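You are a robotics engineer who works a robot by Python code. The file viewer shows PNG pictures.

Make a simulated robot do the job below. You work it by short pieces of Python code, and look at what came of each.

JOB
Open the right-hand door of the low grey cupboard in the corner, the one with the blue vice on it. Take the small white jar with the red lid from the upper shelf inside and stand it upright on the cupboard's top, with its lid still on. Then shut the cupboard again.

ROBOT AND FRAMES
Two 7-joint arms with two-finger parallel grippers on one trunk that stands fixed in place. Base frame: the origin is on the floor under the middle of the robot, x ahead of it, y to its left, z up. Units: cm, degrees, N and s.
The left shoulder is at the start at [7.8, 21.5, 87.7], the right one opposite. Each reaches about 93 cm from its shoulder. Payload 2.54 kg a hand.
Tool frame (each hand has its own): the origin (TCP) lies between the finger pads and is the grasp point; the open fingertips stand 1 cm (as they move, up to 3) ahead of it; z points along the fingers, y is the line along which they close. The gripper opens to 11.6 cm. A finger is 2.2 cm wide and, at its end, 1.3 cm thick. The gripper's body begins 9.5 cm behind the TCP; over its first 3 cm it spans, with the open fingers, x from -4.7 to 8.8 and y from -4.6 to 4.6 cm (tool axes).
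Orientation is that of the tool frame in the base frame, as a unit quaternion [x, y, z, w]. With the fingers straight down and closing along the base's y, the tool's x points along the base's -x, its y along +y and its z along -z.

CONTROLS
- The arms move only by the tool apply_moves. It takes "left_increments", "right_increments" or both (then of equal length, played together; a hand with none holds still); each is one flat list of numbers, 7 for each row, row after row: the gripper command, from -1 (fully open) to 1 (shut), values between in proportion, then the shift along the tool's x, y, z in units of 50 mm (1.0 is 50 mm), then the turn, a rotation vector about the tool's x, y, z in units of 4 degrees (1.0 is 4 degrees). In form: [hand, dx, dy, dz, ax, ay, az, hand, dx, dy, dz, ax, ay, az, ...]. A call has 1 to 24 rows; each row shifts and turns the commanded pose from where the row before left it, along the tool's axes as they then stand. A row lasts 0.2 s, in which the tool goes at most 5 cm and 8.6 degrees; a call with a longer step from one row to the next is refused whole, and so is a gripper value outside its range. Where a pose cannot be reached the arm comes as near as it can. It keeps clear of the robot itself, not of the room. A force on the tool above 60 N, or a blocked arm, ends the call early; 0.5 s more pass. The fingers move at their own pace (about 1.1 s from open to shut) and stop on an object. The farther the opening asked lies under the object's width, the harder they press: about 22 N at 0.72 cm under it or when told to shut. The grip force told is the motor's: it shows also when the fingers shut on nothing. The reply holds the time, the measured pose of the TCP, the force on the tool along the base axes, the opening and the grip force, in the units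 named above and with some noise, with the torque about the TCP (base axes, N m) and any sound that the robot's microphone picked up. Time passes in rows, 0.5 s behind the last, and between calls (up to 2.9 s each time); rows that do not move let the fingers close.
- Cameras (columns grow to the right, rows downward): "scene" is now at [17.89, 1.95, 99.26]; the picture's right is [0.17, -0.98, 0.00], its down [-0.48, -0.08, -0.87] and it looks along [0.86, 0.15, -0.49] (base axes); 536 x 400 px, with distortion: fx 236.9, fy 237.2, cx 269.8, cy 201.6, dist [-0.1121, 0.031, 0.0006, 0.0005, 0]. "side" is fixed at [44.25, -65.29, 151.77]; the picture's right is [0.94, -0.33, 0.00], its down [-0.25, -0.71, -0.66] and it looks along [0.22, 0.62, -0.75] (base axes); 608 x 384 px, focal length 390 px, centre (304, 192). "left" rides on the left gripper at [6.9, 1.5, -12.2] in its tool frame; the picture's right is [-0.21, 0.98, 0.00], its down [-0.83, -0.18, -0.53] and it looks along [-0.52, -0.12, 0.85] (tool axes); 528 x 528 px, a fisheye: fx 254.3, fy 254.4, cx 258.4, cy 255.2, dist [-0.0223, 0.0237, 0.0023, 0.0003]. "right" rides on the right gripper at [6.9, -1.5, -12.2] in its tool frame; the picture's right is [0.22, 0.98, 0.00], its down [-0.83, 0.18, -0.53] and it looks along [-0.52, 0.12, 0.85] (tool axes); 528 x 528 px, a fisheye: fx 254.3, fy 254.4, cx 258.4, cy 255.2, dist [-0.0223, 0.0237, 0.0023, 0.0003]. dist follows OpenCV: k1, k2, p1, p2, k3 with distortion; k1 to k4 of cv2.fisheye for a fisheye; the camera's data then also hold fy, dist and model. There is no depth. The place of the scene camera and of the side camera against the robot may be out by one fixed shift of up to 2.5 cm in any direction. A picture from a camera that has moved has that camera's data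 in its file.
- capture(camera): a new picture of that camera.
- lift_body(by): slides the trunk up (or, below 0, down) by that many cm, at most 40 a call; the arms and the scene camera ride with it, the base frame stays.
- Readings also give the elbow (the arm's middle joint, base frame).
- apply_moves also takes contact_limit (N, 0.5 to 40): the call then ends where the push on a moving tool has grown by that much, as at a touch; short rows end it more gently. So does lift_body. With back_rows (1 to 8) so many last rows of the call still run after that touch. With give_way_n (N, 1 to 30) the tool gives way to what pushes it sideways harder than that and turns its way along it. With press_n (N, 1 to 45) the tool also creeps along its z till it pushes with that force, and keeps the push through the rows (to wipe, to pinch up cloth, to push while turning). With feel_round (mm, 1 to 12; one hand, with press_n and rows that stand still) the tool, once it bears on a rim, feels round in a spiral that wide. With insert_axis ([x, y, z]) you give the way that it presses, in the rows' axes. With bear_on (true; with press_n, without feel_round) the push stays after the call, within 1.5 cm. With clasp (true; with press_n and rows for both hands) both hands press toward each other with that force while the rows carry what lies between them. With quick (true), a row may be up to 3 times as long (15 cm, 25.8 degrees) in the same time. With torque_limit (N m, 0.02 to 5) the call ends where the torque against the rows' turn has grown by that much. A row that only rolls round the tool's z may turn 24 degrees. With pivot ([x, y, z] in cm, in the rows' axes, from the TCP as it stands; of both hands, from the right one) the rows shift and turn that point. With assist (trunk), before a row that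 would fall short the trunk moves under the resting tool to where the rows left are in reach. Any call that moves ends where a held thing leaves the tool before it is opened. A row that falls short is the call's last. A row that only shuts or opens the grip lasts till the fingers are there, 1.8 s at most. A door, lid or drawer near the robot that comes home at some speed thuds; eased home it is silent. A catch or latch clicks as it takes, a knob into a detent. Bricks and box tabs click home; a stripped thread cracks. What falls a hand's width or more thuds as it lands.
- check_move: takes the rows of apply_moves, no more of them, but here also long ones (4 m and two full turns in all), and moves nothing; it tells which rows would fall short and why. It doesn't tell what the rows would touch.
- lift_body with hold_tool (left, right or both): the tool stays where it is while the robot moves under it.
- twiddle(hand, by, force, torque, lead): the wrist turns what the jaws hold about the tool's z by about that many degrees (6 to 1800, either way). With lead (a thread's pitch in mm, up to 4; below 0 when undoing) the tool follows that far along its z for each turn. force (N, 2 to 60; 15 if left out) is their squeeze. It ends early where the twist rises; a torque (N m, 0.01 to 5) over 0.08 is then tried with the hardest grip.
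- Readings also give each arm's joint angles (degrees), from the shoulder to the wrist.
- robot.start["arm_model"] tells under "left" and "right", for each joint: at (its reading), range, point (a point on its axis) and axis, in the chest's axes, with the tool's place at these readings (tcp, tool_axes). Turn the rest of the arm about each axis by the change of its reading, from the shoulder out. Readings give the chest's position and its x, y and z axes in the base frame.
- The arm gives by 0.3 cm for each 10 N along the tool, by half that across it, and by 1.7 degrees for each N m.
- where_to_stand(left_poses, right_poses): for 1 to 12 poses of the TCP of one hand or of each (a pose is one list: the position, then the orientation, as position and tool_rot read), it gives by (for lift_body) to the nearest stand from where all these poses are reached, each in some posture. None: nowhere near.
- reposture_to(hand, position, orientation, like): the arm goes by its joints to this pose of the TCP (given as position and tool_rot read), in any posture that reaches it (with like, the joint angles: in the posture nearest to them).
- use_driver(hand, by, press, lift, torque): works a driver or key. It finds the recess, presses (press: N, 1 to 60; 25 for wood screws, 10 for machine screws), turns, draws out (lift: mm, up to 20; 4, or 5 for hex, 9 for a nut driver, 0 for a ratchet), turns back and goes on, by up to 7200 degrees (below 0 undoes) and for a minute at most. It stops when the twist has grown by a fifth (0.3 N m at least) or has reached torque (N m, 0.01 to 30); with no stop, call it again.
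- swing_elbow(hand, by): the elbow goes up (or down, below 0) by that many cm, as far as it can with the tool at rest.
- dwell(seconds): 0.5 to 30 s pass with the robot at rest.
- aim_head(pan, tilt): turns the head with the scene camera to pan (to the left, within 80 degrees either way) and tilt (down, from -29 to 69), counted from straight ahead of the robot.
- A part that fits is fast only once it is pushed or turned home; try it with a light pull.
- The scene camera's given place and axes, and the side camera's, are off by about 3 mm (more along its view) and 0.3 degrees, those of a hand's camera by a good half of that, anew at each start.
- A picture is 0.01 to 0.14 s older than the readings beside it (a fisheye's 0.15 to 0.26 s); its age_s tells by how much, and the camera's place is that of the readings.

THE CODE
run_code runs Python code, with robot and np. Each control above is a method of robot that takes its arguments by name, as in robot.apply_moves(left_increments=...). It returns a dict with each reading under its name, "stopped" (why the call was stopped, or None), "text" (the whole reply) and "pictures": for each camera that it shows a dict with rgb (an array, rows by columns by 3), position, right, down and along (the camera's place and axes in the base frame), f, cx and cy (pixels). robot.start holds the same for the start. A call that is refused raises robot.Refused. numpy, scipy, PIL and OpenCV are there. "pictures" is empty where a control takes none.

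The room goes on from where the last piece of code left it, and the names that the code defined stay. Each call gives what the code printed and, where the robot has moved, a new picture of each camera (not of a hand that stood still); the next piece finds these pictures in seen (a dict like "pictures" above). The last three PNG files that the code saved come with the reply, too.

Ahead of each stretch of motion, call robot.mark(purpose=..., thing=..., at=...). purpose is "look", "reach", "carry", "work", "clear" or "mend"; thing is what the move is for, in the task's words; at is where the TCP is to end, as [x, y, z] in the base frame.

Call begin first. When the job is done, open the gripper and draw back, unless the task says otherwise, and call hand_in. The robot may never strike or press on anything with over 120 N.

Request:
begin()

```text
The code runs in /workdir/runs/start0.
t: 0.0
left_position: [51.62, 19.05, 107.06]
left_tool_rot: [-0.001, 1.0, 0.0, -0.001]
left_force: [0.0, 0.3, 0.2]
left_moment: [0.0, -0.02, 0.0]
left_gripper_width: 11.58
left_grasp_force: 0.1
left_joint angles: [148.3, 24.7, -118.4, 61.4, 135.8, -115.2, 33.7]
left_elbow: [25.87, 34.83, 114.69]
right_position: [40.09, -26.64, 98.53]
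right_tool_rot: [0.001, 1.0, -0.001, 0.0]
right_force: [0.1, -0.1, 0.8]
right_moment: [-0.01, -0.01, 0.03]
right_gripper_width: 11.57
right_grasp_force: 0.0
right_joint angles: [-7.7, 135.8, 40.2, 99.9, -39.0, 102.5, -143.9]
right_elbow: [12.54, -44.98, 113.29]
trunk travel left (down, up): [-11.3, 17.6]
chest position: [4.7, -0.09, 87.67]
chest axes: [[1.0, 0.0004, 0.0], [-0.0004, 1.0, 0.0], [0.0, 0.0, 1.0]]
head pan, tilt: [10.0, 29.1]
at 0 s; pictures: scene, right, left, side
```

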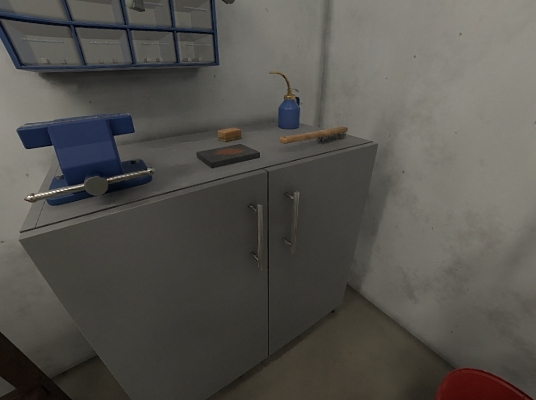

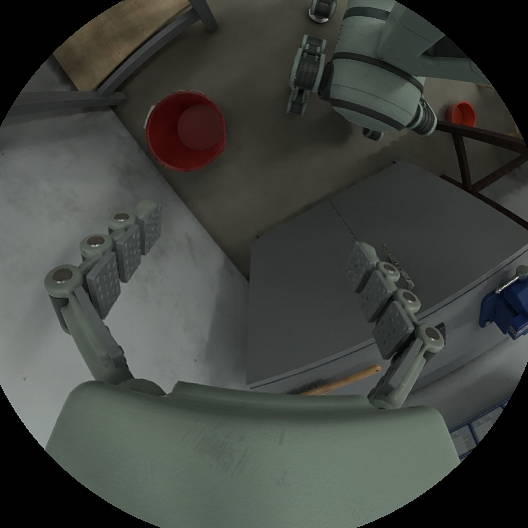

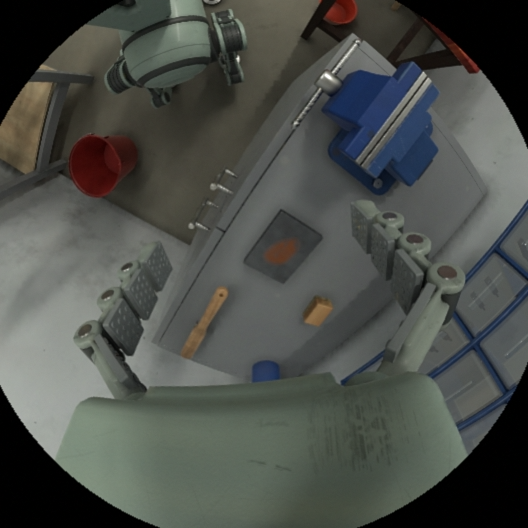

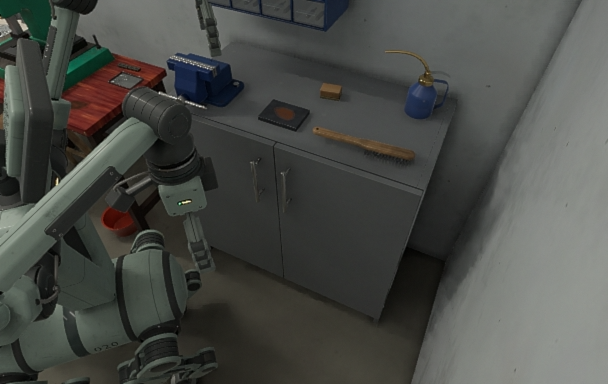

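```python
import numpy as np, cv2, json
from PIL import Image
print(robot.start.keys())
for k,v in robot.start.items():
    if k not in('pictures','text'): print(k,v)
for c,p in robot.start['pictures'].items():
    print(c,{k:(v if k!='rgb' else v.shape) for k,v in p.items()})
P0=robot.start['pictures']
def save(img,name,box=None,s=3,gamma=1.0):
    a=np.asarray(img)
    if box: a=a[box[1]:box[3],box[0]:box[2]]
    a=(255*(a/255.)**gamma).astype(np.uint8)
    a=cv2.resize(a,None,fx=s,fy=s,interpolation=cv2.INTER_CUBIC)
    Image.fromarray(a).save(name)
save(P0['scene']['rgb'],'a.png',s=2.5,gamma=.7)
save(P0['side']['rgb'],'b.png',s=2.5,gamma=.7)
save(P0['left']['rgb'],'c.png',s=2.5,gamma=.7)
print([m for m in dir(robot) if not m.startswith('_')])
```

```text
dict_keys(['stopped', 'text', 't', 'left_position', 'left_tool_rot', 'left_force', 'left_moment', 'left_gripper_width', 'left_grasp_force', 'left_joint angles', 'left_elbow', 'right_position', 'right_tool_rot', 'right_force', 'right_moment', 'right_gripper_width', 'right_grasp_force', 'right_joint angles', 'right_elbow', 'trunk travel left (down, up)', 'chest position', 'chest axes', 'head pan, tilt', 'pictures', 'arm_model'])
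stopped None
t 0.0
left_position [51.62, 19.05, 107.06]
left_tool_rot [-0.001, 1.0, 0.0, -0.001]
left_force [0.0, 0.3, 0.2]
left_moment [0.0, -0.02, 0.0]
left_gripper_width 11.58
left_grasp_force 0.1
left_joint angles [148.3, 24.7, -118.4, 61.4, 135.8, -115.2, 33.7]
left_elbow [25.87, 34.83, 114.69]
right_position [40.09, -26.64, 98.53]
right_tool_rot [0.001, 1.0, -0.001, 0.0]
right_force [0.1, -0.1, 0.8]
right_moment [-0.01, -0.01, 0.03]
right_gripper_width 11.57
right_grasp_force 0.0
right_joint angles [-7.7, 135.8, 40.2, 99.9, -39.0, 102.5, -143.9]
right_elbow [12.54, -44.98, 113.29]
trunk travel left (down, up) [-11.3, 17.6]
chest position [4.7, -0.09, 87.67]
chest axes [[1.0, 0.0004, 0.0], [-0.0004, 1.0, 0.0], [0.0, 0.0, 1.0]]
head pan, tilt [10.0, 29.1]
arm_model {'left': {'at': [148.29, 24.73, -118.39, 61.38, 135.79, -115.17, 33.72], 'range': [[-66.0, 170.0], [-23.0, 147.0], [-147.0, 147.0], [2.0, 144.0], [-164.0, 164.0], [-115.0, 115.0], [-172.0, 172.0]], 'point': [[3.0, 15.06, 0.0], [3.0, 21.5, 0.0], [8.01, 25.89, 8.11], [20.91, 34.54, 27.17], [29.37, 30.59, 33.1], [46.79, 19.0, 42.93], [46.79, 19.0, 37.43]], 'axis': [[0.0, -1.0, 0.0], [-0.8507, 0.0, 0.5257], [-0.4775, -0.4183, -0.7727], [0.6438, 0.4319, -0.6316], [-0.7536, 0.5011, -0.4255], [-0.554, -0.8325, 0.0008], [0.0002, 0.0008, 1.0]], 'slides': [False, False, False, False, False, False, False], 'tcp': [46.79, 18.98, 19.43], 'tool_axes': [[-1.0, -0.0013, 0.0002], [-0.0013, 1.0, -0.0008], [-0.0002, -0.0008, -1.0]]}, 'right': {'at': [-7.73, 135.81, 40.16, 99.86, -39.01, 102.46, -143.94], 'range': [[-66.0, 170.0], [-23.0, 147.0], [-147.0, 147.0], [2.0, 144.0], [-164.0, 164.0], [-115.0, 115.0], [-172.0, 172.0]], 'point': [[3.0, -15.06, 0.0], [3.0, -21.5, 0.0], [4.01, -28.82, 7.46], [8.01, -44.97, 25.55], [17.07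, -39.93, 29.42], [35.32, -26.64, 34.41], [35.32, -26.63, 28.91]], 'axis': [[0.0, -1.0, 0.0], [-0.9909, 0.0, 0.1346], [0.0965, -0.697, 0.7105], [-0.5674, 0.548, 0.6146], [0.7892, 0.575, 0.2158], [-0.5889, 0.8082, 0.0], [0.0001, 0.0001, -1.0]], 'slides': [False, False, False, False, False, False, False], 'tcp': [35.32, -26.63, 10.91], 'tool_axes': [[-1.0, -0.0003, -0.0001], [-0.0003, 1.0, 0.0001], [0.0001, 0.0001, -1.0]]}}
scene {'position': array([17.89,  1.95, 99.26]), 'right': array([ 0.1734, -0.9848,  0.    ]), 'down': array([-0.4791, -0.0844, -0.8737]), 'along': array([ 0.8605,  0.1515, -0.4865]), 'f': 236.9, 'cx': 269.8, 'cy': 201.6, 'fy': 237.2, 'dist': array([-0.1121,  0.031 ,  0.0006,  0.0005,  0.    ]), 'model': 'radial', 'age_s': 0.048, 'rgb': (400, 536, 3)}
right {'position': array([ 33.13, -27.94, 110.94]), 'right': array([-2.149e-01,  9.767e-01,  3.000e-04]), 'down': array([0.8253, 0.1814, 0.5348]), 'along': array([ 0.5222,  0.1151, -0.845 ]), 'f': 254.3, 'cx': 258.4, 'cy': 255.2, 'fy': 254.4, 'dist': array([-0.0223,  0.0237,  0.0023,  0.0003]), 'model': 'fisheye', 'age_s': 0.23, 'rgb': (528, 528, 3)}
left {'position': array([ 44.59,  20.45, 119.34]), 'right': array([ 0.2136,  0.9769, -0.0015]), 'down': array([ 0.8262, -0.1798,  0.5339]), 'along': array([ 0.5213, -0.1154, -0.8455]), 'f': 254.3, 'cx': 258.4, 'cy': 255.2, 'fy': 254.4, 'dist': array([-0.0223,  0.0237,  0.0023,  0.0003]), 'model': 'fisheye', 'age_s': 0.154, 'rgb': (528, 528, 3)}
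side {'position': array([ 44.25, -65.29, 151.77]), 'right': array([ 0.9444, -0.3287,  0.    ]), 'down': array([-0.2481, -0.713 , -0.6558]), 'along': array([ 0.2155,  0.6194, -0.7549]), 'f': 390.3, 'cx': 304.0, 'cy': 192.0, 'age_s': 0.048, 'rgb': (384, 608, 3)}
['Refused', 'start']
at 0 s; pictures: a.png, b.png, c.png
```

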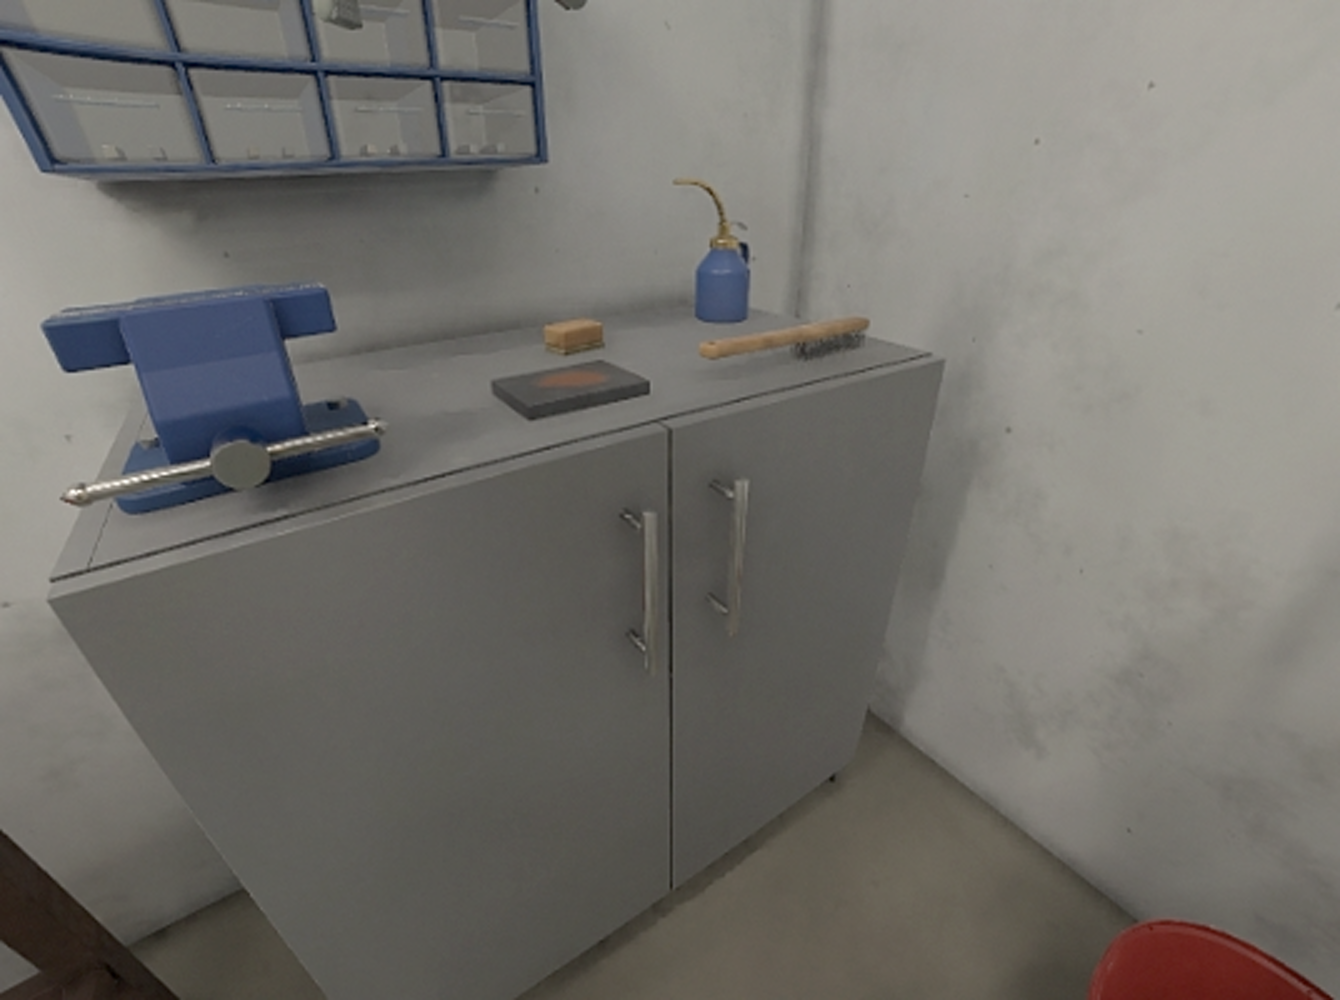

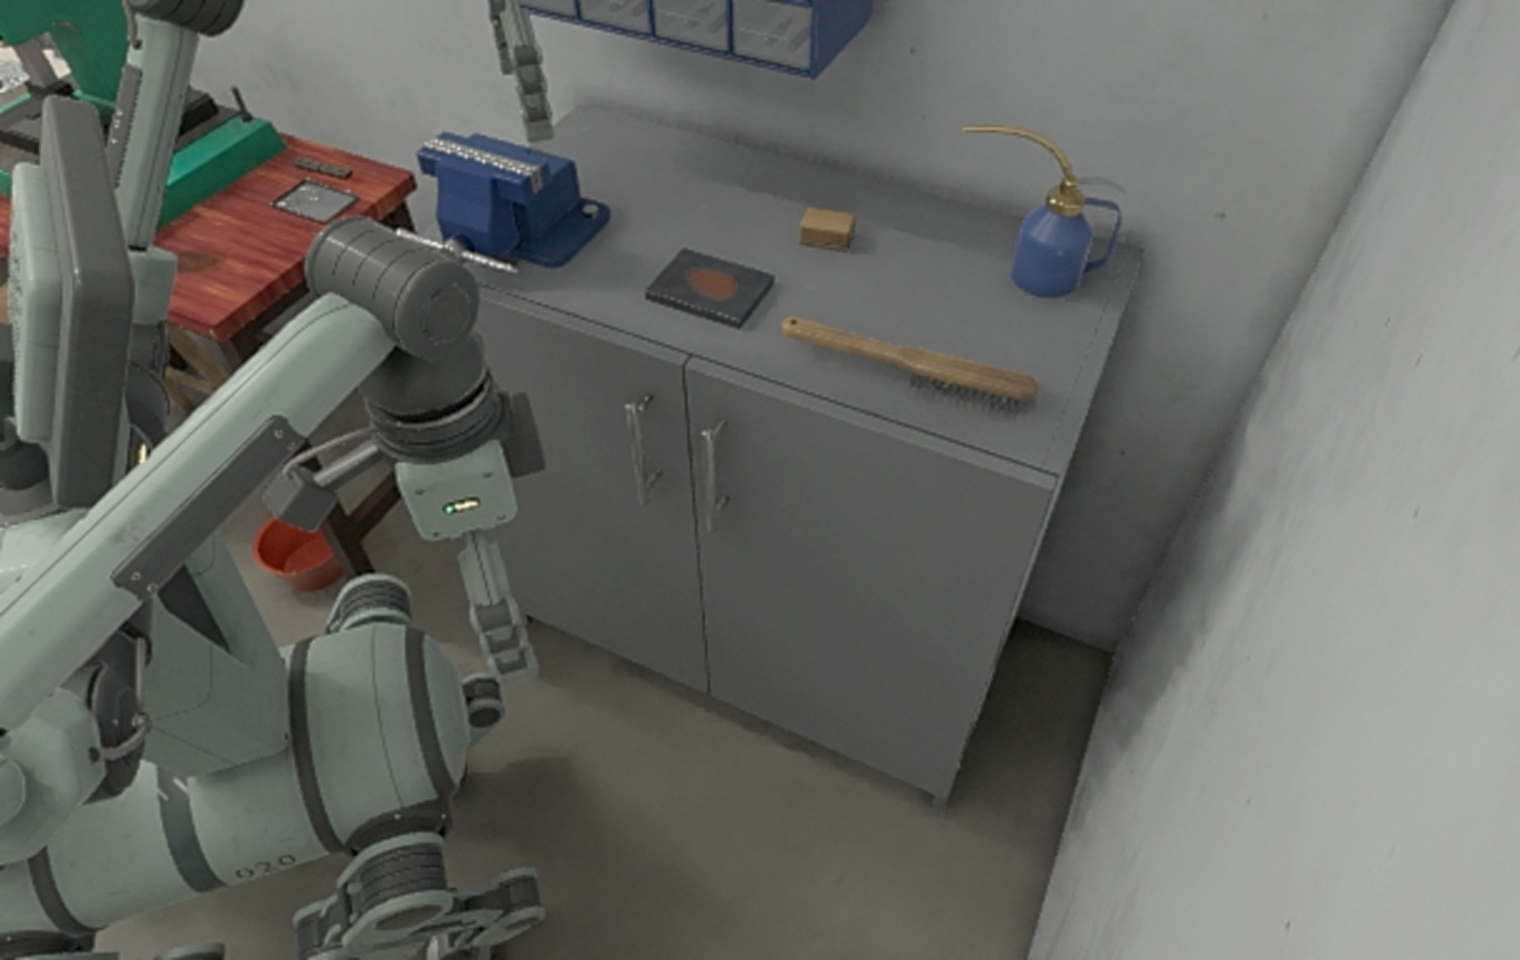

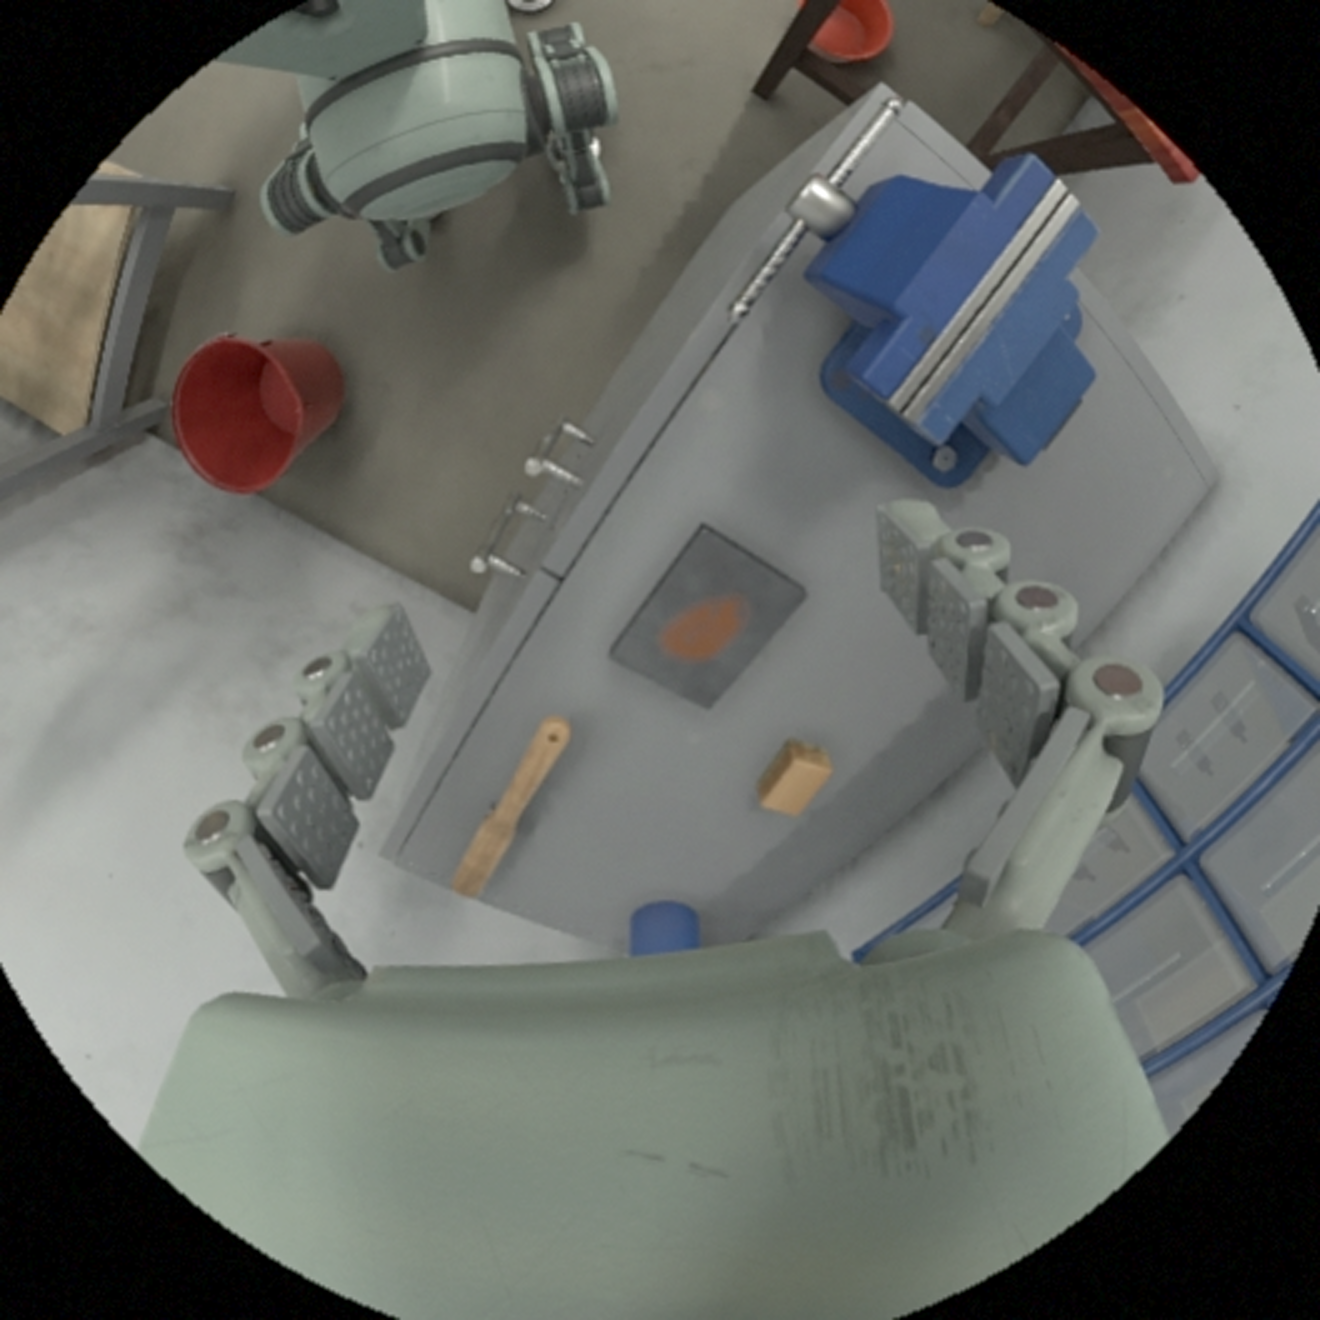

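```python
from scipy.spatial.transform import Rotation as Rot, Slerp
from scipy.optimize import least_squares
np.set_printoptions(precision=2,suppress=True,linewidth=160)
def Kof(p): return np.array([[p['f'],0,p['cx']],[0,p.get('fy',p['f']),p['cy']],[0,0,1.]])
def Rof(p): return np.stack([p['right'],p['down'],p['along']],1)
def ray(p,uv):
    uv=np.array(uv,float).reshape(1,1,2)
    m=p.get('model')
    if m=='fisheye':
        x=(uv[0,0,0]-p['cx'])/p['f'];y=(uv[0,0,1]-p['cy'])/p['fy'];rd=np.hypot(x,y);k=p['dist'];th=rd
        for i in range(30):
            f=th*(1+k[0]*th**2+k[1]*th**4+k[2]*th**6+k[3]*th**8)-rd
            th-=f/(1+3*k[0]*th**2+5*k[1]*th**4+7*k[2]*th**6+9*k[3]*th**8)
        d=np.array([np.sin(th)*x/max(rd,1e-9),np.sin(th)*y/max(rd,1e-9),np.cos(th)])
    else:
        n=cv2.undistortPointsIter(uv,Kof(p),np.array(p['dist']) if m else None,None,None,(3,100,1e-9))[0,0] if hasattr(cv2,'undistortPointsIter') else cv2.undistortPoints(uv,Kof(p),np.array(p['dist']) if m else None)[0,0]
        d=np.array([n[0],n[1],1.])
    d=Rof(p)@d
    return d/np.linalg.norm(d)
def proj(p,X,off=0):
    X=np.atleast_2d(np.array(X,float)); c=(X-p['position']-off)@Rof(p)
    m=p.get('model')
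    if m=='fisheye':
        r=np.hypot(c[:,0],c[:,1]);th=np.arctan2(r,c[:,2]);k=p['dist']
        td=th*(1+k[0]*th**2+k[1]*th**4+k[2]*th**6+k[3]*th**8)
        x=td*c[:,0]/np.maximum(r,1e-9);y=td*c[:,1]/np.maximum(r,1e-9)
    else:
        x=c[:,0]/c[:,2];y=c[:,1]/c[:,2]
        if m:
            k1,k2,p1,p2,k3=p['dist'];r2=x*x+y*y;s=1+k1*r2+k2*r2**2+k3*r2**3
            x,y=x*s+2*p1*x*y+p2*(r2+2*x*x),y*s+p1*(r2+2*y*y)+2*p2*x*y
    return np.stack([p['f']*x+p['cx'],p.get('fy',p['f'])*y+p['cy']],1)
def tri(obs):
    A=np.zeros((3,3));b=np.zeros(3)
    for o in obs:
        p,uv=o[:2];off=o[2] if len(o)>2 else 0
        d=ray(p,uv);M=np.eye(3)-np.outer(d,d);A+=M;b+=M@(p['position']+off)
    X=np.linalg.solve(A,b)
    return X,[ (proj(o[0],X,o[2] if len(o)>2 else 0)[0]-o[1]).round(1) for o in obs]
def crop(img,box,s=8,gamma=.7,step=10,pts=None):
    a=np.asarray(img)[box[1]:box[3],box[0]:box[2]]
    a=(255*np.clip(a/255.,0,1)**gamma).astype(np.uint8)
    a=np.ascontiguousarray(cv2.resize(a,None,fx=s,fy=s,interpolation=cv2.INTER_CUBIC))
    for u in range((box[0]//step+1)*step,box[2],step):
        x=int((u-box[0]+.5)*s);cv2.line(a,(x,0),(x,8),(255,255,0),1);cv2.putText(a,str(u),(x-12,20),0,.4,(255,255,0),1)
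        for v in range((box[1]//step+1)*step,box[3],step):
            y=int((v-box[1]+.5)*s);cv2.circle(a,(x,y),1,(255,255,0),-1)
    for v in range((box[1]//step+1)*step,box[3],step):
        y=int((v-box[1]+.5)*s);cv2.line(a,(0,y),(8,y),(255,255,0),1);cv2.putText(a,str(v),(10,y+4),0,.4,(255,255,0),1)
    if pts is not None:
        for u,v in pts:
            cv2.drawMarker(a,(int((u-box[0]+.5)*s),int((v-box[1]+.5)*s)),(0,255,0),cv2.MARKER_CROSS,9,1)
    return a
def sv(name,*ims):
    h=max(i.shape[0] for i in ims)
    Image.fromarray(np.concatenate([np.pad(i,((0,h-i.shape[0]),(0,4),(0,0))) for i in ims],1)).save(name)
sv('a.png',crop(P0['scene']['rgb'],(235,160,315,275)),crop(P0['side']['rgb'],(235,125,315,225)))
sv('b.png',crop(P0['left']['rgb'],(175,155,255,250)),crop(P0['right']['rgb'],(360,225,460,320)))
save(P0['right']['rgb'],'c.png',s=2.5,gamma=.6)
```

```text
at 0 s; pictures: a.png, b.png, c.png
```

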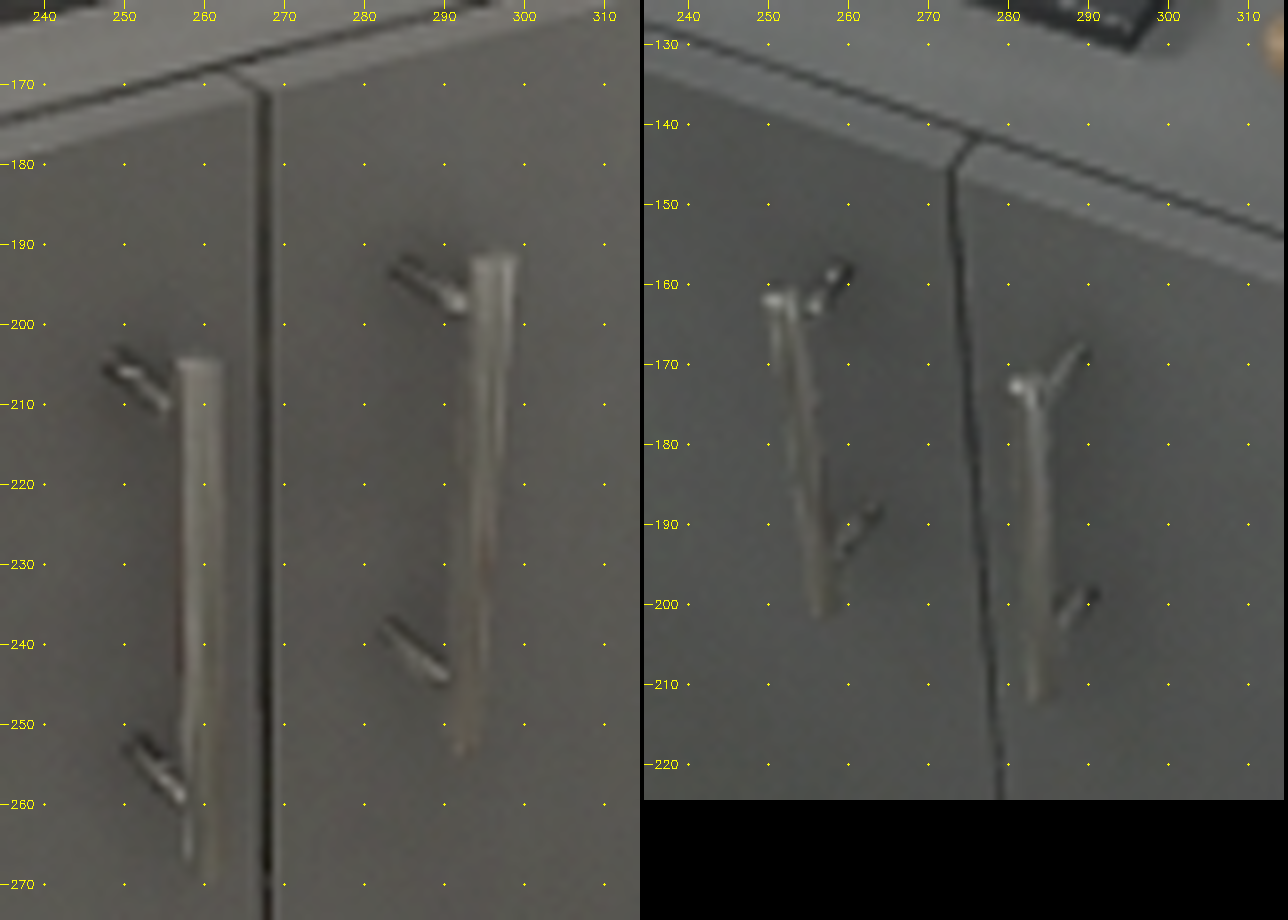

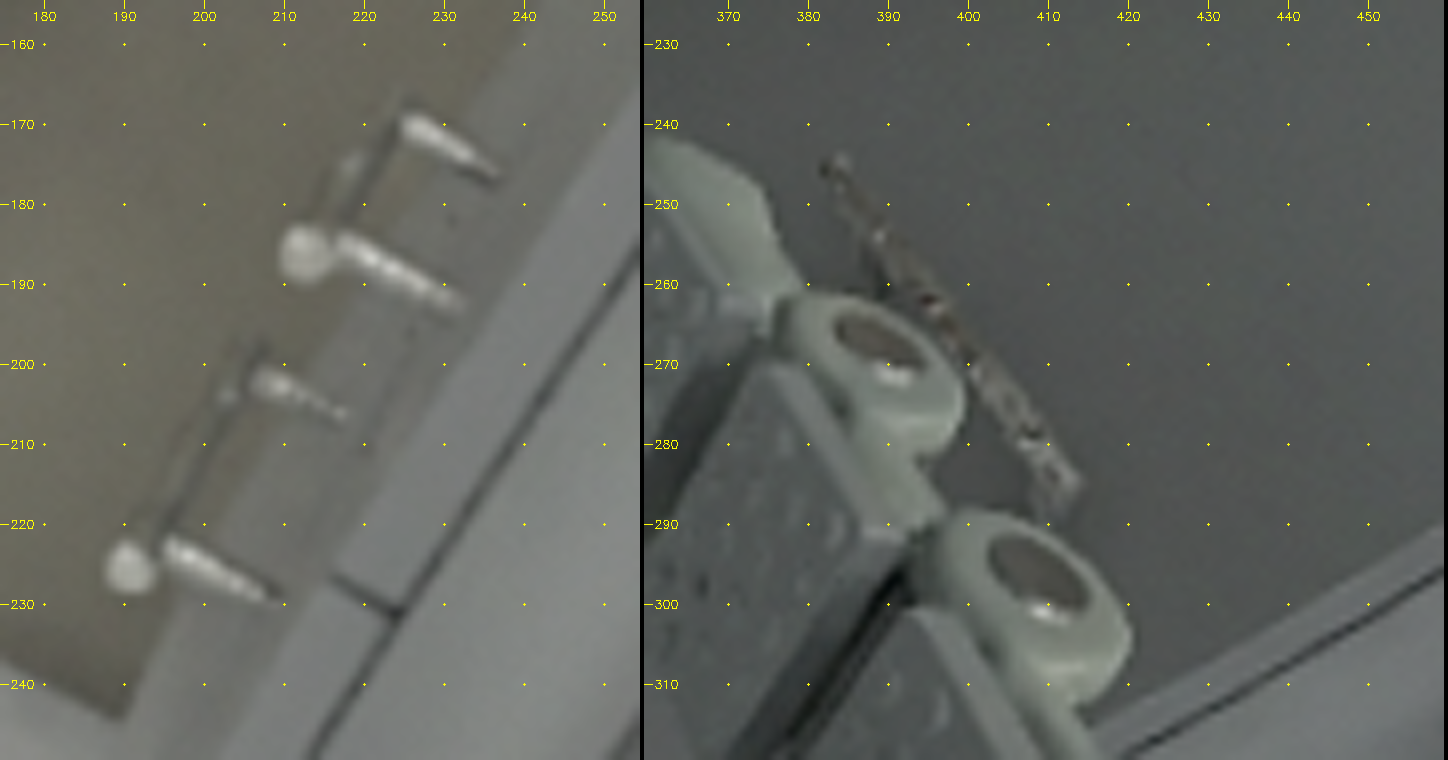

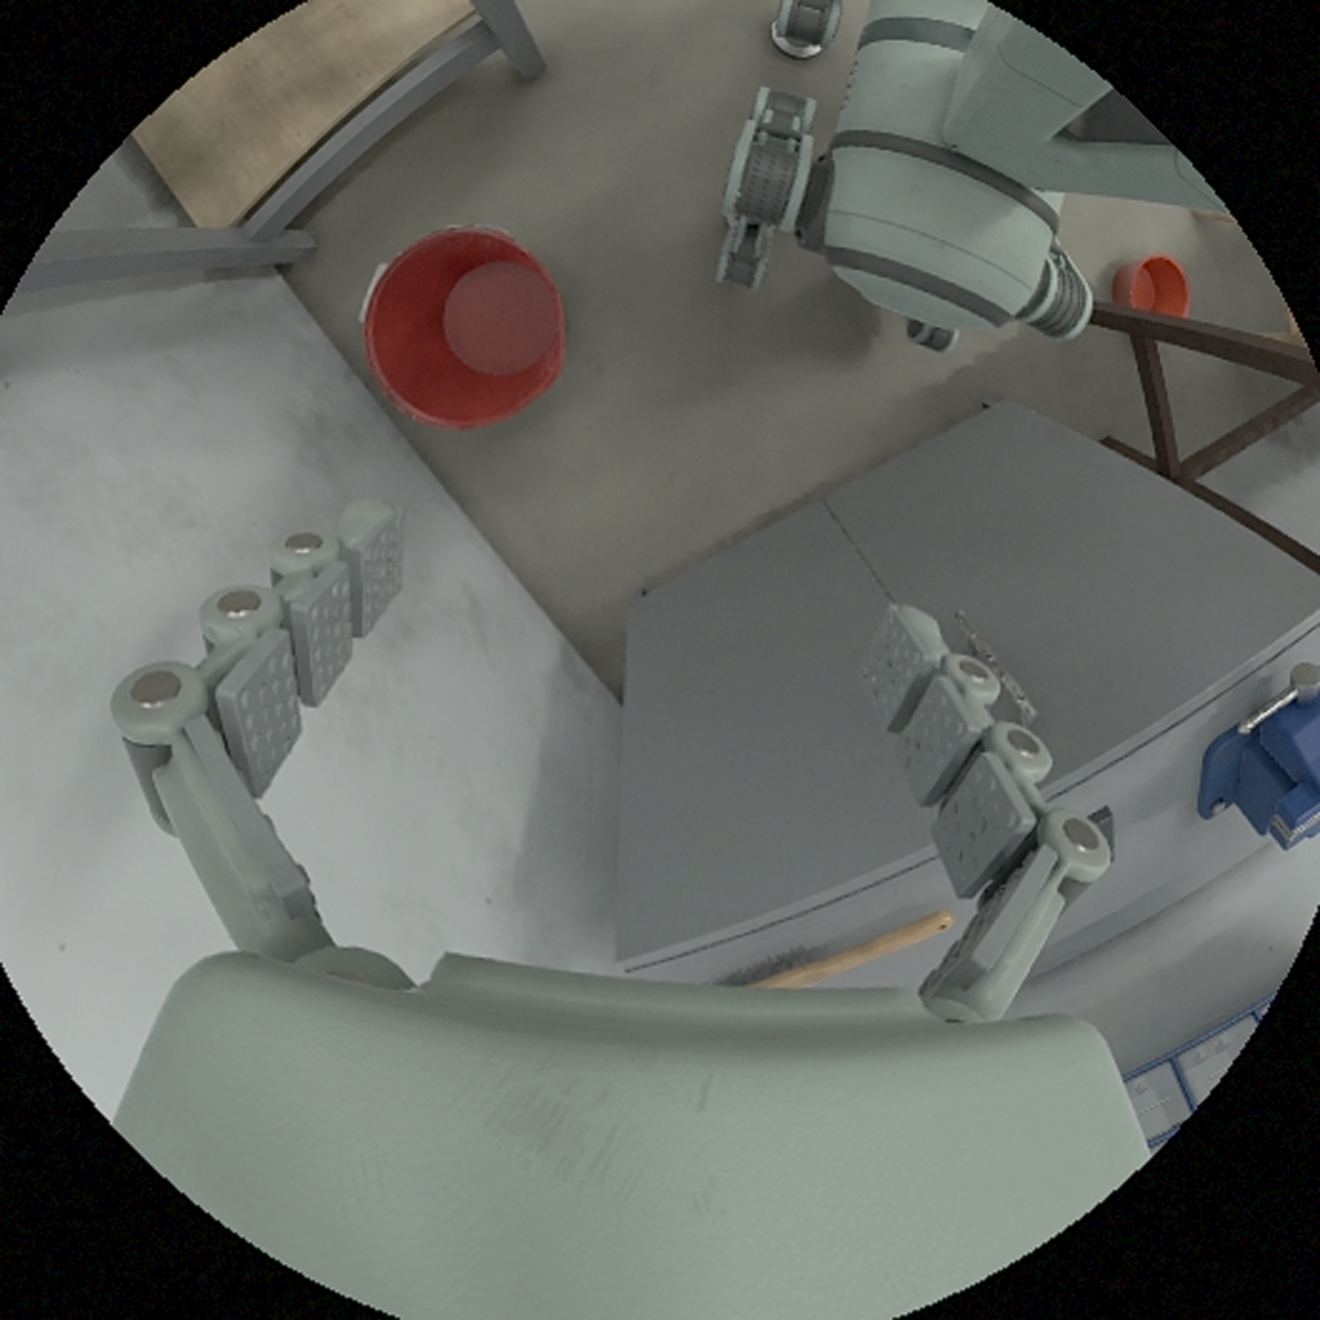

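```python
S,D,L,Rr=[P0[k] for k in('scene','side','left','right')]
def cc(p,u,v,h=20,s=9,g=.6,pts=None,step=10): 
    H,W=p['rgb'].shape[:2]
    u=int(np.clip(u,h,W-h));v=int(np.clip(v,h,H-h))
    return crop(p['rgb'],(u-h,v-h,u+h,v+h),s=s,gamma=g,pts=pts,step=step)
def grid(name,rows):
    rr=[np.concatenate([np.pad(i,((0,3),(0,3),(0,0))) for i in r],1) for r in rows]
    w=max(r.shape[1] for r in rr)
    Image.fromarray(np.concatenate([np.pad(r,((0,0),(0,w-r.shape[1]),(0,0))) for r in rr],0)).save(name)
grid('a.png',[[cc(S,372,143),cc(D,420,192),cc(L,157,340),cc(Rr,252,383)],
[cc(S,20,236),cc(L,353,40),cc(S,268,355),cc(D,283,277)],
[cc(Rr,331,200),cc(Rr,255,240),cc(S,338,305),cc(D,378,318)]])
grid('b.png',[[cc(S,285,138),cc(D,317,129),cc(L,221,295),cc(Rr,377,370)],
[cc(S,150,171),cc(D,205,107),cc(L,296,125),cc(Rr,496,292)],
[cc(S,210,160),cc(D,265,112),cc(L,282,215),cc(Rr,398,162)]])
```

```text
at 0 s; pictures: a.png, b.png
```

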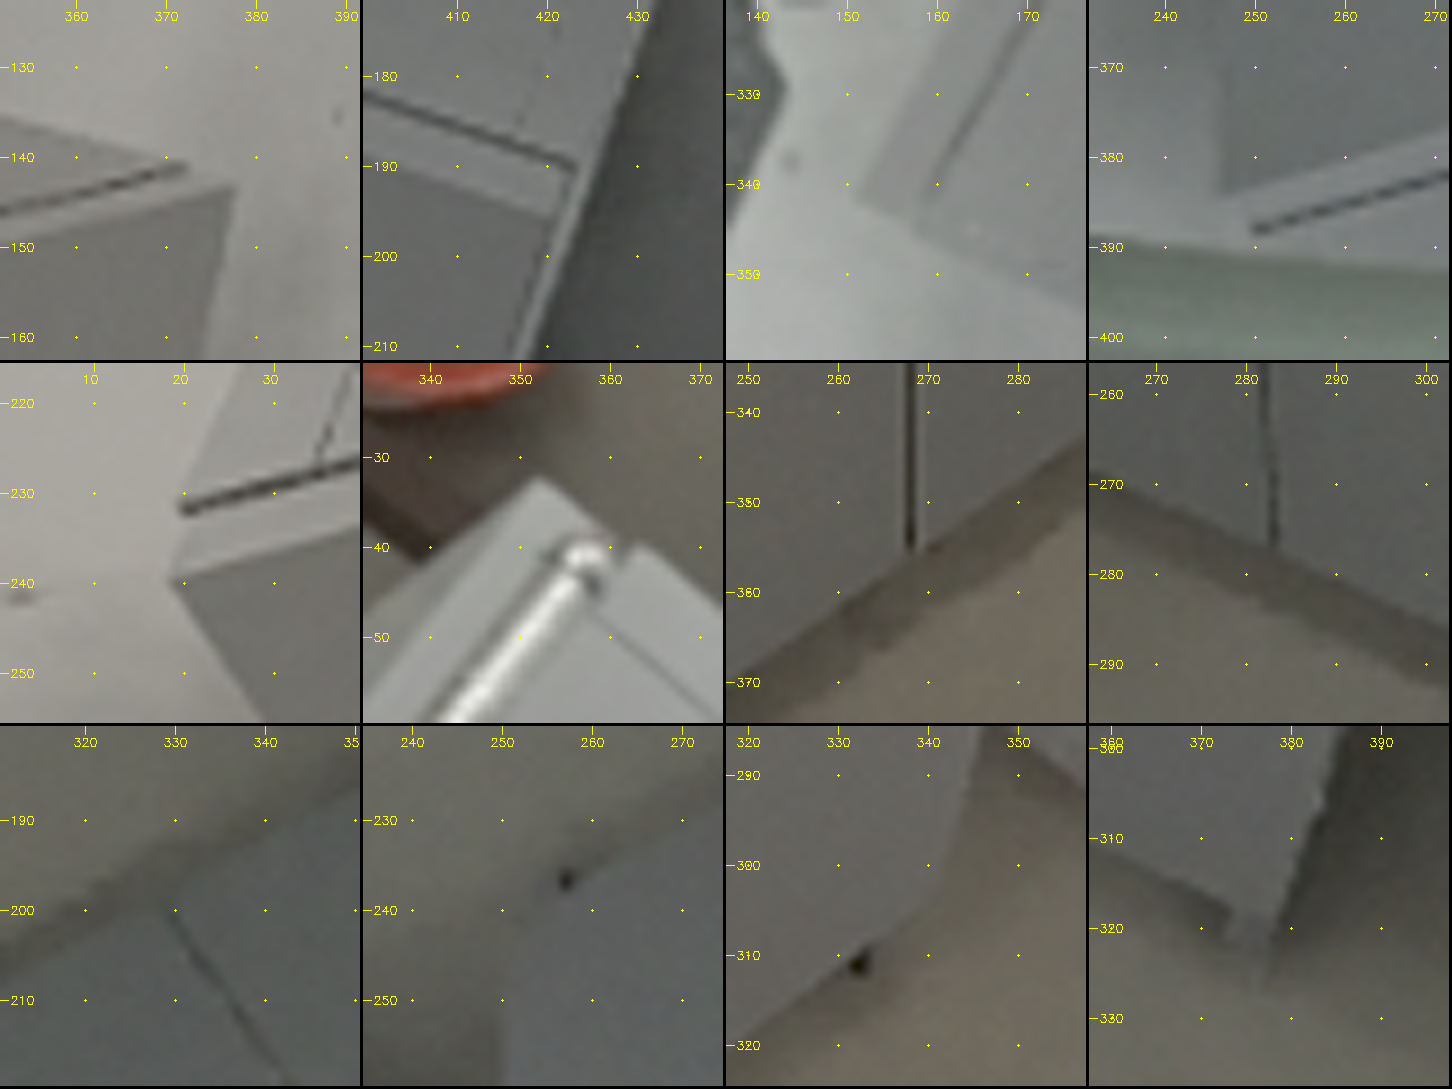

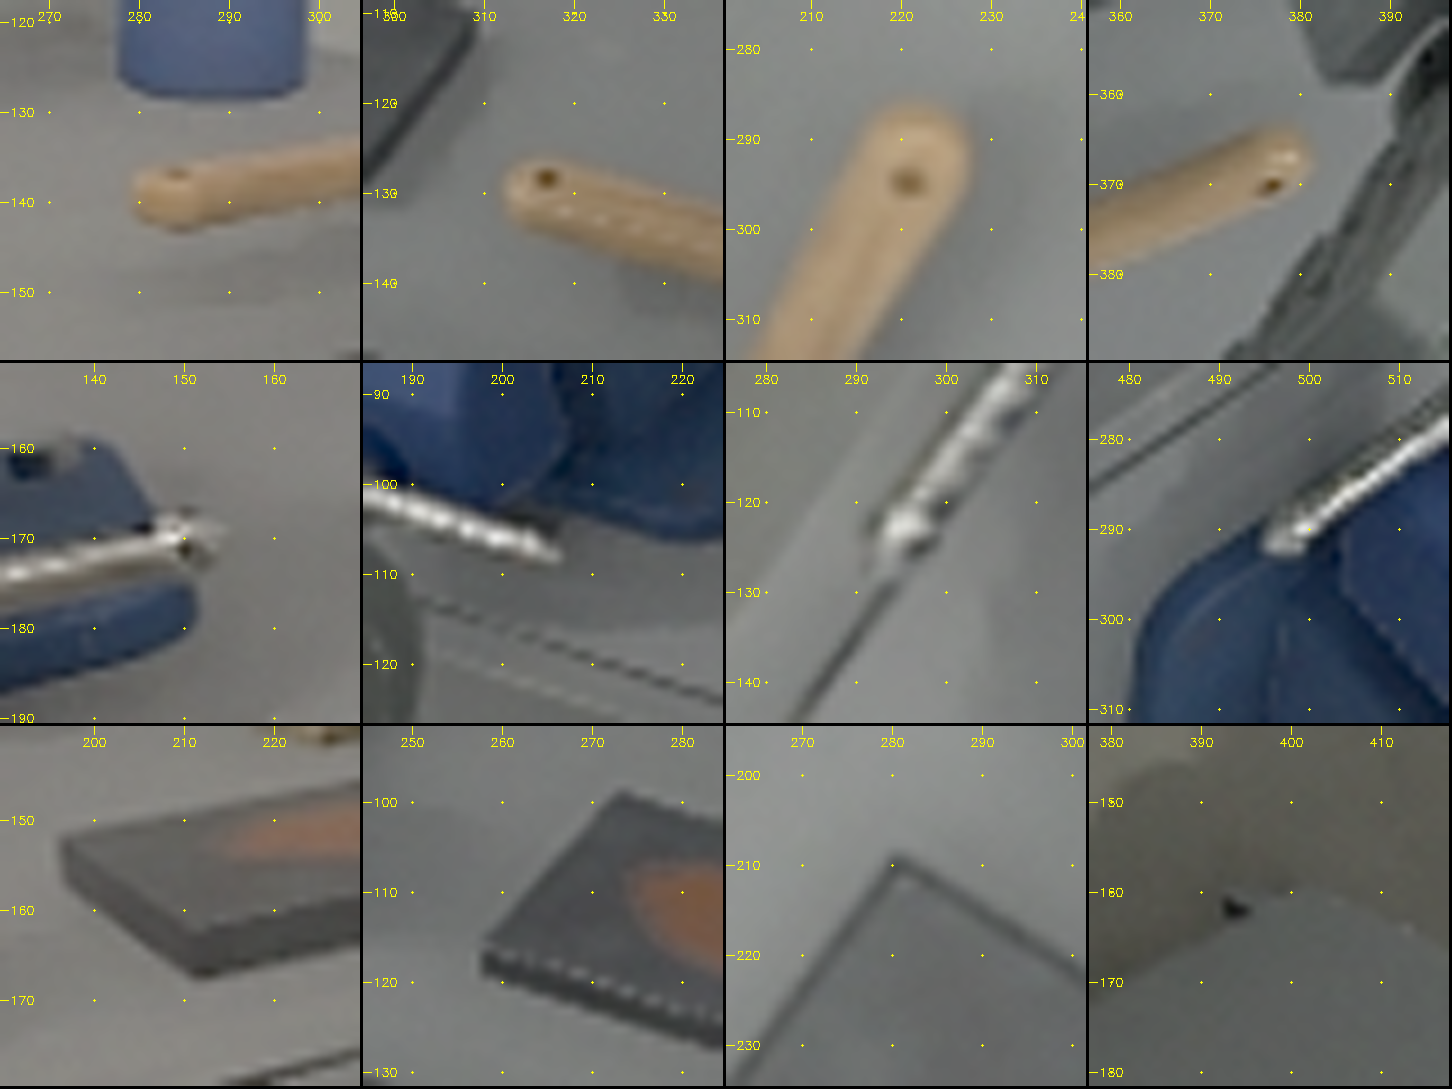

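```python
cams={'S':S,'D':D,'L':L,'R':Rr}
obs={
'gap_top_front':{'S':(267.5,171.3),'D':(272.8,146),'L':(216,226.5)},
'gap_top_back':{'S':(262,167.7),'D':(276.5,141.2),'L':(224.3,231.2)},
'hR_top':{'S':(296.2,192.3),'D':(282.2,172.5),'L':(190.7,225.6)},
'hL_top':{'S':(259.5,205.3),'D':(251.5,161.8),'L':(212.6,186.4),'R':(412,285.3)},
'hR_bot':{'S':(292.5,253),'D':(284,211.5)},
'hL_bot':{'S':(260,269),'D':(257,201),'R':(383,244.7)},
'postR_up':{'S':(284,192.8),'D':(289.7,168.2),'L':(209,229.3)},
'postR_lo':{'S':(283,237.8),'D':(290.7,198.5),'L':(217.7,206.5)},
'doorR_top_front':{'S':(377.7,143.2),'D':(421,196),'L':(150.7,341.8),'R':(246.3,384.5)},
'doorR_top_back':{'S':(372.5,141),'D':(423.3,190.2),'L':(157.8,344),'R':(249.5,388.3)},
'doorL_top_front':{'S':(18.3,239.7),'L':(352,32)},
'gap_bot':{'S':(268,355.5),'D':(283.2,277.5),'R':(329.5,200.5)},
'doorR_bot':{'S':(340.5,303.5),'D':(378,320),'R':(250,241.5)},
'hole':{'S':(284.3,136.8),'D':(317,128.3),'L':(220.8,294.8),'R':(376.8,370.1)},
'viceball':{'S':(150.5,170.3),'D':(204.3,107.3),'L':(295.2,123.7),'R':(497.8,290.8)},
'stone':{'S':(211,162.3),'D':(257.7,115.7),'L':(280.7,210)},
}
def bundle(cams,obs,same=False):
    names=list(obs);cn=list(cams)
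    X0=np.array([tri([(cams[c],uv) for c,uv in obs[n].items()])[0] for n in names])
    def mk(x):
        out={}
        sh=x[:6].reshape(2,3); e=x[6:6+6*len(cn)].reshape(-1,6)
        for i,c in enumerate(cn):
            p=dict(cams[c]);Rm=Rot.from_rotvec(np.radians(e[i,3:])).as_matrix()
            for k in('right','down','along'):p[k]=Rm@p[k]
            p['position']=p['position']+e[i,:3]+(sh[0] if c[0]=='S' else (sh[0] if same else sh[1]) if c[0]=='D' else 0)
            out[c]=p
        return out,sh,e,x[6+6*len(cn):].reshape(-1,3)
    def res(x):
        cs,sh,e,X=mk(x);r=[(sh/1.5).ravel()]
        for i,c in enumerate(cn):
            k=1 if c[0] in'SD' else .6
            r+= [e[i,:3]/(.25*k),e[i,3:]/(.25*k)]
        for i,n in enumerate(names):
            for c,uv in obs[n].items(): r.append((proj(cs[c],X[i])[0]-uv)/.6)
        return np.concatenate(r)
    s=least_squares(res,np.r_[np.zeros(6+6*len(cn)),X0.ravel()],loss='soft_l1')
    cs,sh,e,X=mk(s.x);print('cost',s.cost,'shift',sh);print(e)
    for i,n in enumerate(names): print(n,X[i],{c:(proj(cs[c],X[i])[0]-uv).round(1).tolist() for c,uv in obs[n].items()})
    return cs,dict(zip(names,X))
cs,PT=bundle(cams,obs,False)
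cs2,PT2=bundle(cams,obs,True)
```

```text
cost 15.107474291646497 shift [[-0.4  -0.78 -1.26]
 [-0.29 -0.27 -2.03]]
[[-0.01 -0.02 -0.03 -0.1  -0.06 -0.22]
 [-0.01 -0.01 -0.03 -0.08 -0.06  0.06]
 [-0.03  0.01  0.04  0.04 -0.    0.01]
 [ 0.04  0.   -0.02 -0.01  0.06  0.  ]]
gap_top_front [61.43  9.2  80.12] {'S': [-0.2, 0.0], 'D': [0.4, -0.1], 'L': [-0.2, -0.2]}
gap_top_back [62.61 10.47 80.35] {'S': [0.2, 0.1], 'D': [-0.4, -0.0], 'L': [0.2, 0.2]}
hR_top [61.93  3.16 75.74] {'S': [0.0, -0.3], 'D': [0.3, 0.2], 'L': [0.1, -0.4]}
hL_top [55.36  9.64 75.66] {'S': [-0.2, -0.2], 'D': [0.5, 0.4], 'L': [-0.1, -0.8], 'R': [-0.0, 0.3]}
hR_bot [61.69  3.11 59.36] {'S': [-0.1, -0.1], 'D': [-0.0, 0.1]}
hL_bot [55.25  9.78 59.11] {'S': [0.1, 0.3], 'D': [0.0, 0.1], 'R': [0.3, 0.4]}
postR_up [64.52  5.9  73.94] {'S': [0.4, 0.2], 'D': [-0.8, -0.1], 'L': [0.3, 0.5]}
postR_lo [64.56  5.8  61.3 ] {'S': [0.1, 0.4], 'D': [-0.4, -0.2], 'L': [0.1, 0.6]}
doorR_top_front [ 89.22 -18.72  80.22] {'S': [0.2, -0.0], 'D': [-0.1, -0.2], 'L': [0.4, -0.4], 'R': [-0.4, 0.2]}
doorR_top_back [ 90.64 -17.43  80.3 ] {'S': [-0.0, 0.4], 'D': [0.1, -0.0], 'L': [-0.5, 0.8], 'R': [0.5, -0.3]}
doorL_top_front [33.52 37.05 80.1 ] {'S': [0.2, 0.0], 'L': [0.2, -0.3]}
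gap_bot [61.35  9.28  9.7 ] {'S': [-0.2, -0.2], 'D': [0.0, -0.4], 'R': [-0.8, -1.1]}
doorR_bot [ 89.68 -18.74   8.45] {'S': [0.2, -0.2], 'D': [0.2, 0.2], 'R': [1.5, -0.1]}
hole [72.88  7.21 84.51] {'S': [-0.0, -0.2], 'D': [0.1, 0.0], 'L': [0.0, -0.4], 'R': [-0.1, 0.2]}
viceball [46.95 24.79 85.07] {'S': [-0.4, -0.1], 'D': [0.2, -0.2], 'L': [-0.2, 0.2], 'R': [-0.3, -0.4]}
stone [60.25 20.63 81.78] {'S': [-0.2, 0.1], 'D': [-0.4, 0.2], 'L': [-0.0, 0.4]}
cost 15.502412123310801 shift [[-0.46 -0.72 -1.52]
 [-0.   -0.    0.  ]]
[[-0.03 -0.05  0.12 -0.1  -0.06 -0.25]
 [ 0.02  0.03 -0.17 -0.12 -0.11  0.02]
 [-0.02  0.07  0.04  0.07 -0.02  0.04]
 [ 0.02 -0.06 -0.02 -0.05  0.07 -0.03]]
gap_top_front [61.54  9.25 79.95] {'S': [-0.2, -0.0], 'D': [0.5, -0.1], 'L': [-0.2, -0.2]}
gap_top_back [62.72 10.52 80.18] {'S': [0.2, 0.1], 'D': [-0.4, 0.0], 'L': [0.2, 0.2]}
hR_top [62.04  3.18 75.54] {'S': [0.0, -0.3], 'D': [0.3, 0.2], 'L': [0.1, -0.4]}
hL_top [55.43  9.68 75.47] {'S': [-0.2, -0.2], 'D': [0.6, 0.4], 'L': [-0.1, -0.8], 'R': [-0.0, 0.3]}
hR_bot [61.82  3.13 59.05] {'S': [-0.0, -0.0], 'D': [-0.0, 0.1]}
hL_bot [55.33  9.83 58.83] {'S': [0.2, 0.3], 'D': [0.0, 0.0], 'R': [0.2, 0.4]}
postR_up [64.65  5.93 73.73] {'S': [0.4, 0.2], 'D': [-0.8, -0.1], 'L': [0.3, 0.4]}
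postR_lo [64.71  5.83 61.  ] {'S': [0.2, 0.4], 'D': [-0.4, -0.2], 'L': [0.1, 0.6]}
doorR_top_front [ 89.55 -18.82  80.01] {'S': [0.1, -0.0], 'D': [-0.2, -0.2], 'L': [0.4, -0.3], 'R': [-0.6, 0.2]}
doorR_top_back [ 90.98 -17.52  80.1 ] {'S': [-0.1, 0.3], 'D': [0.1, -0.0], 'L': [-0.4, 0.9], 'R': [0.3, -0.3]}
doorL_top_front [33.5  37.18 79.94] {'S': [0.2, 0.0], 'L': [0.2, -0.3]}
gap_bot [61.54  9.33  9.01] {'S': [-0.2, -0.2], 'D': [0.1, -0.5], 'R': [-0.9, -1.1]}
doorR_bot [ 90.09 -18.91   7.68] {'S': [0.3, -0.1], 'D': [0.2, 0.2], 'R': [1.3, -0.1]}
hole [73.04  7.25 84.36] {'S': [-0.0, -0.2], 'D': [0.1, 0.1], 'L': [0.1, -0.4], 'R': [-0.1, 0.2]}
viceball [46.98 24.89 84.93] {'S': [-0.4, -0.2], 'D': [0.3, -0.1], 'L': [-0.2, 0.1], 'R': [-0.2, -0.4]}
stone [60.34 20.72 81.62] {'S': [-0.2, 0.0], 'D': [-0.4, 0.3], 'L': [-0.0, 0.4]}
at 0 s; pictures: none, as the robot has not moved
```

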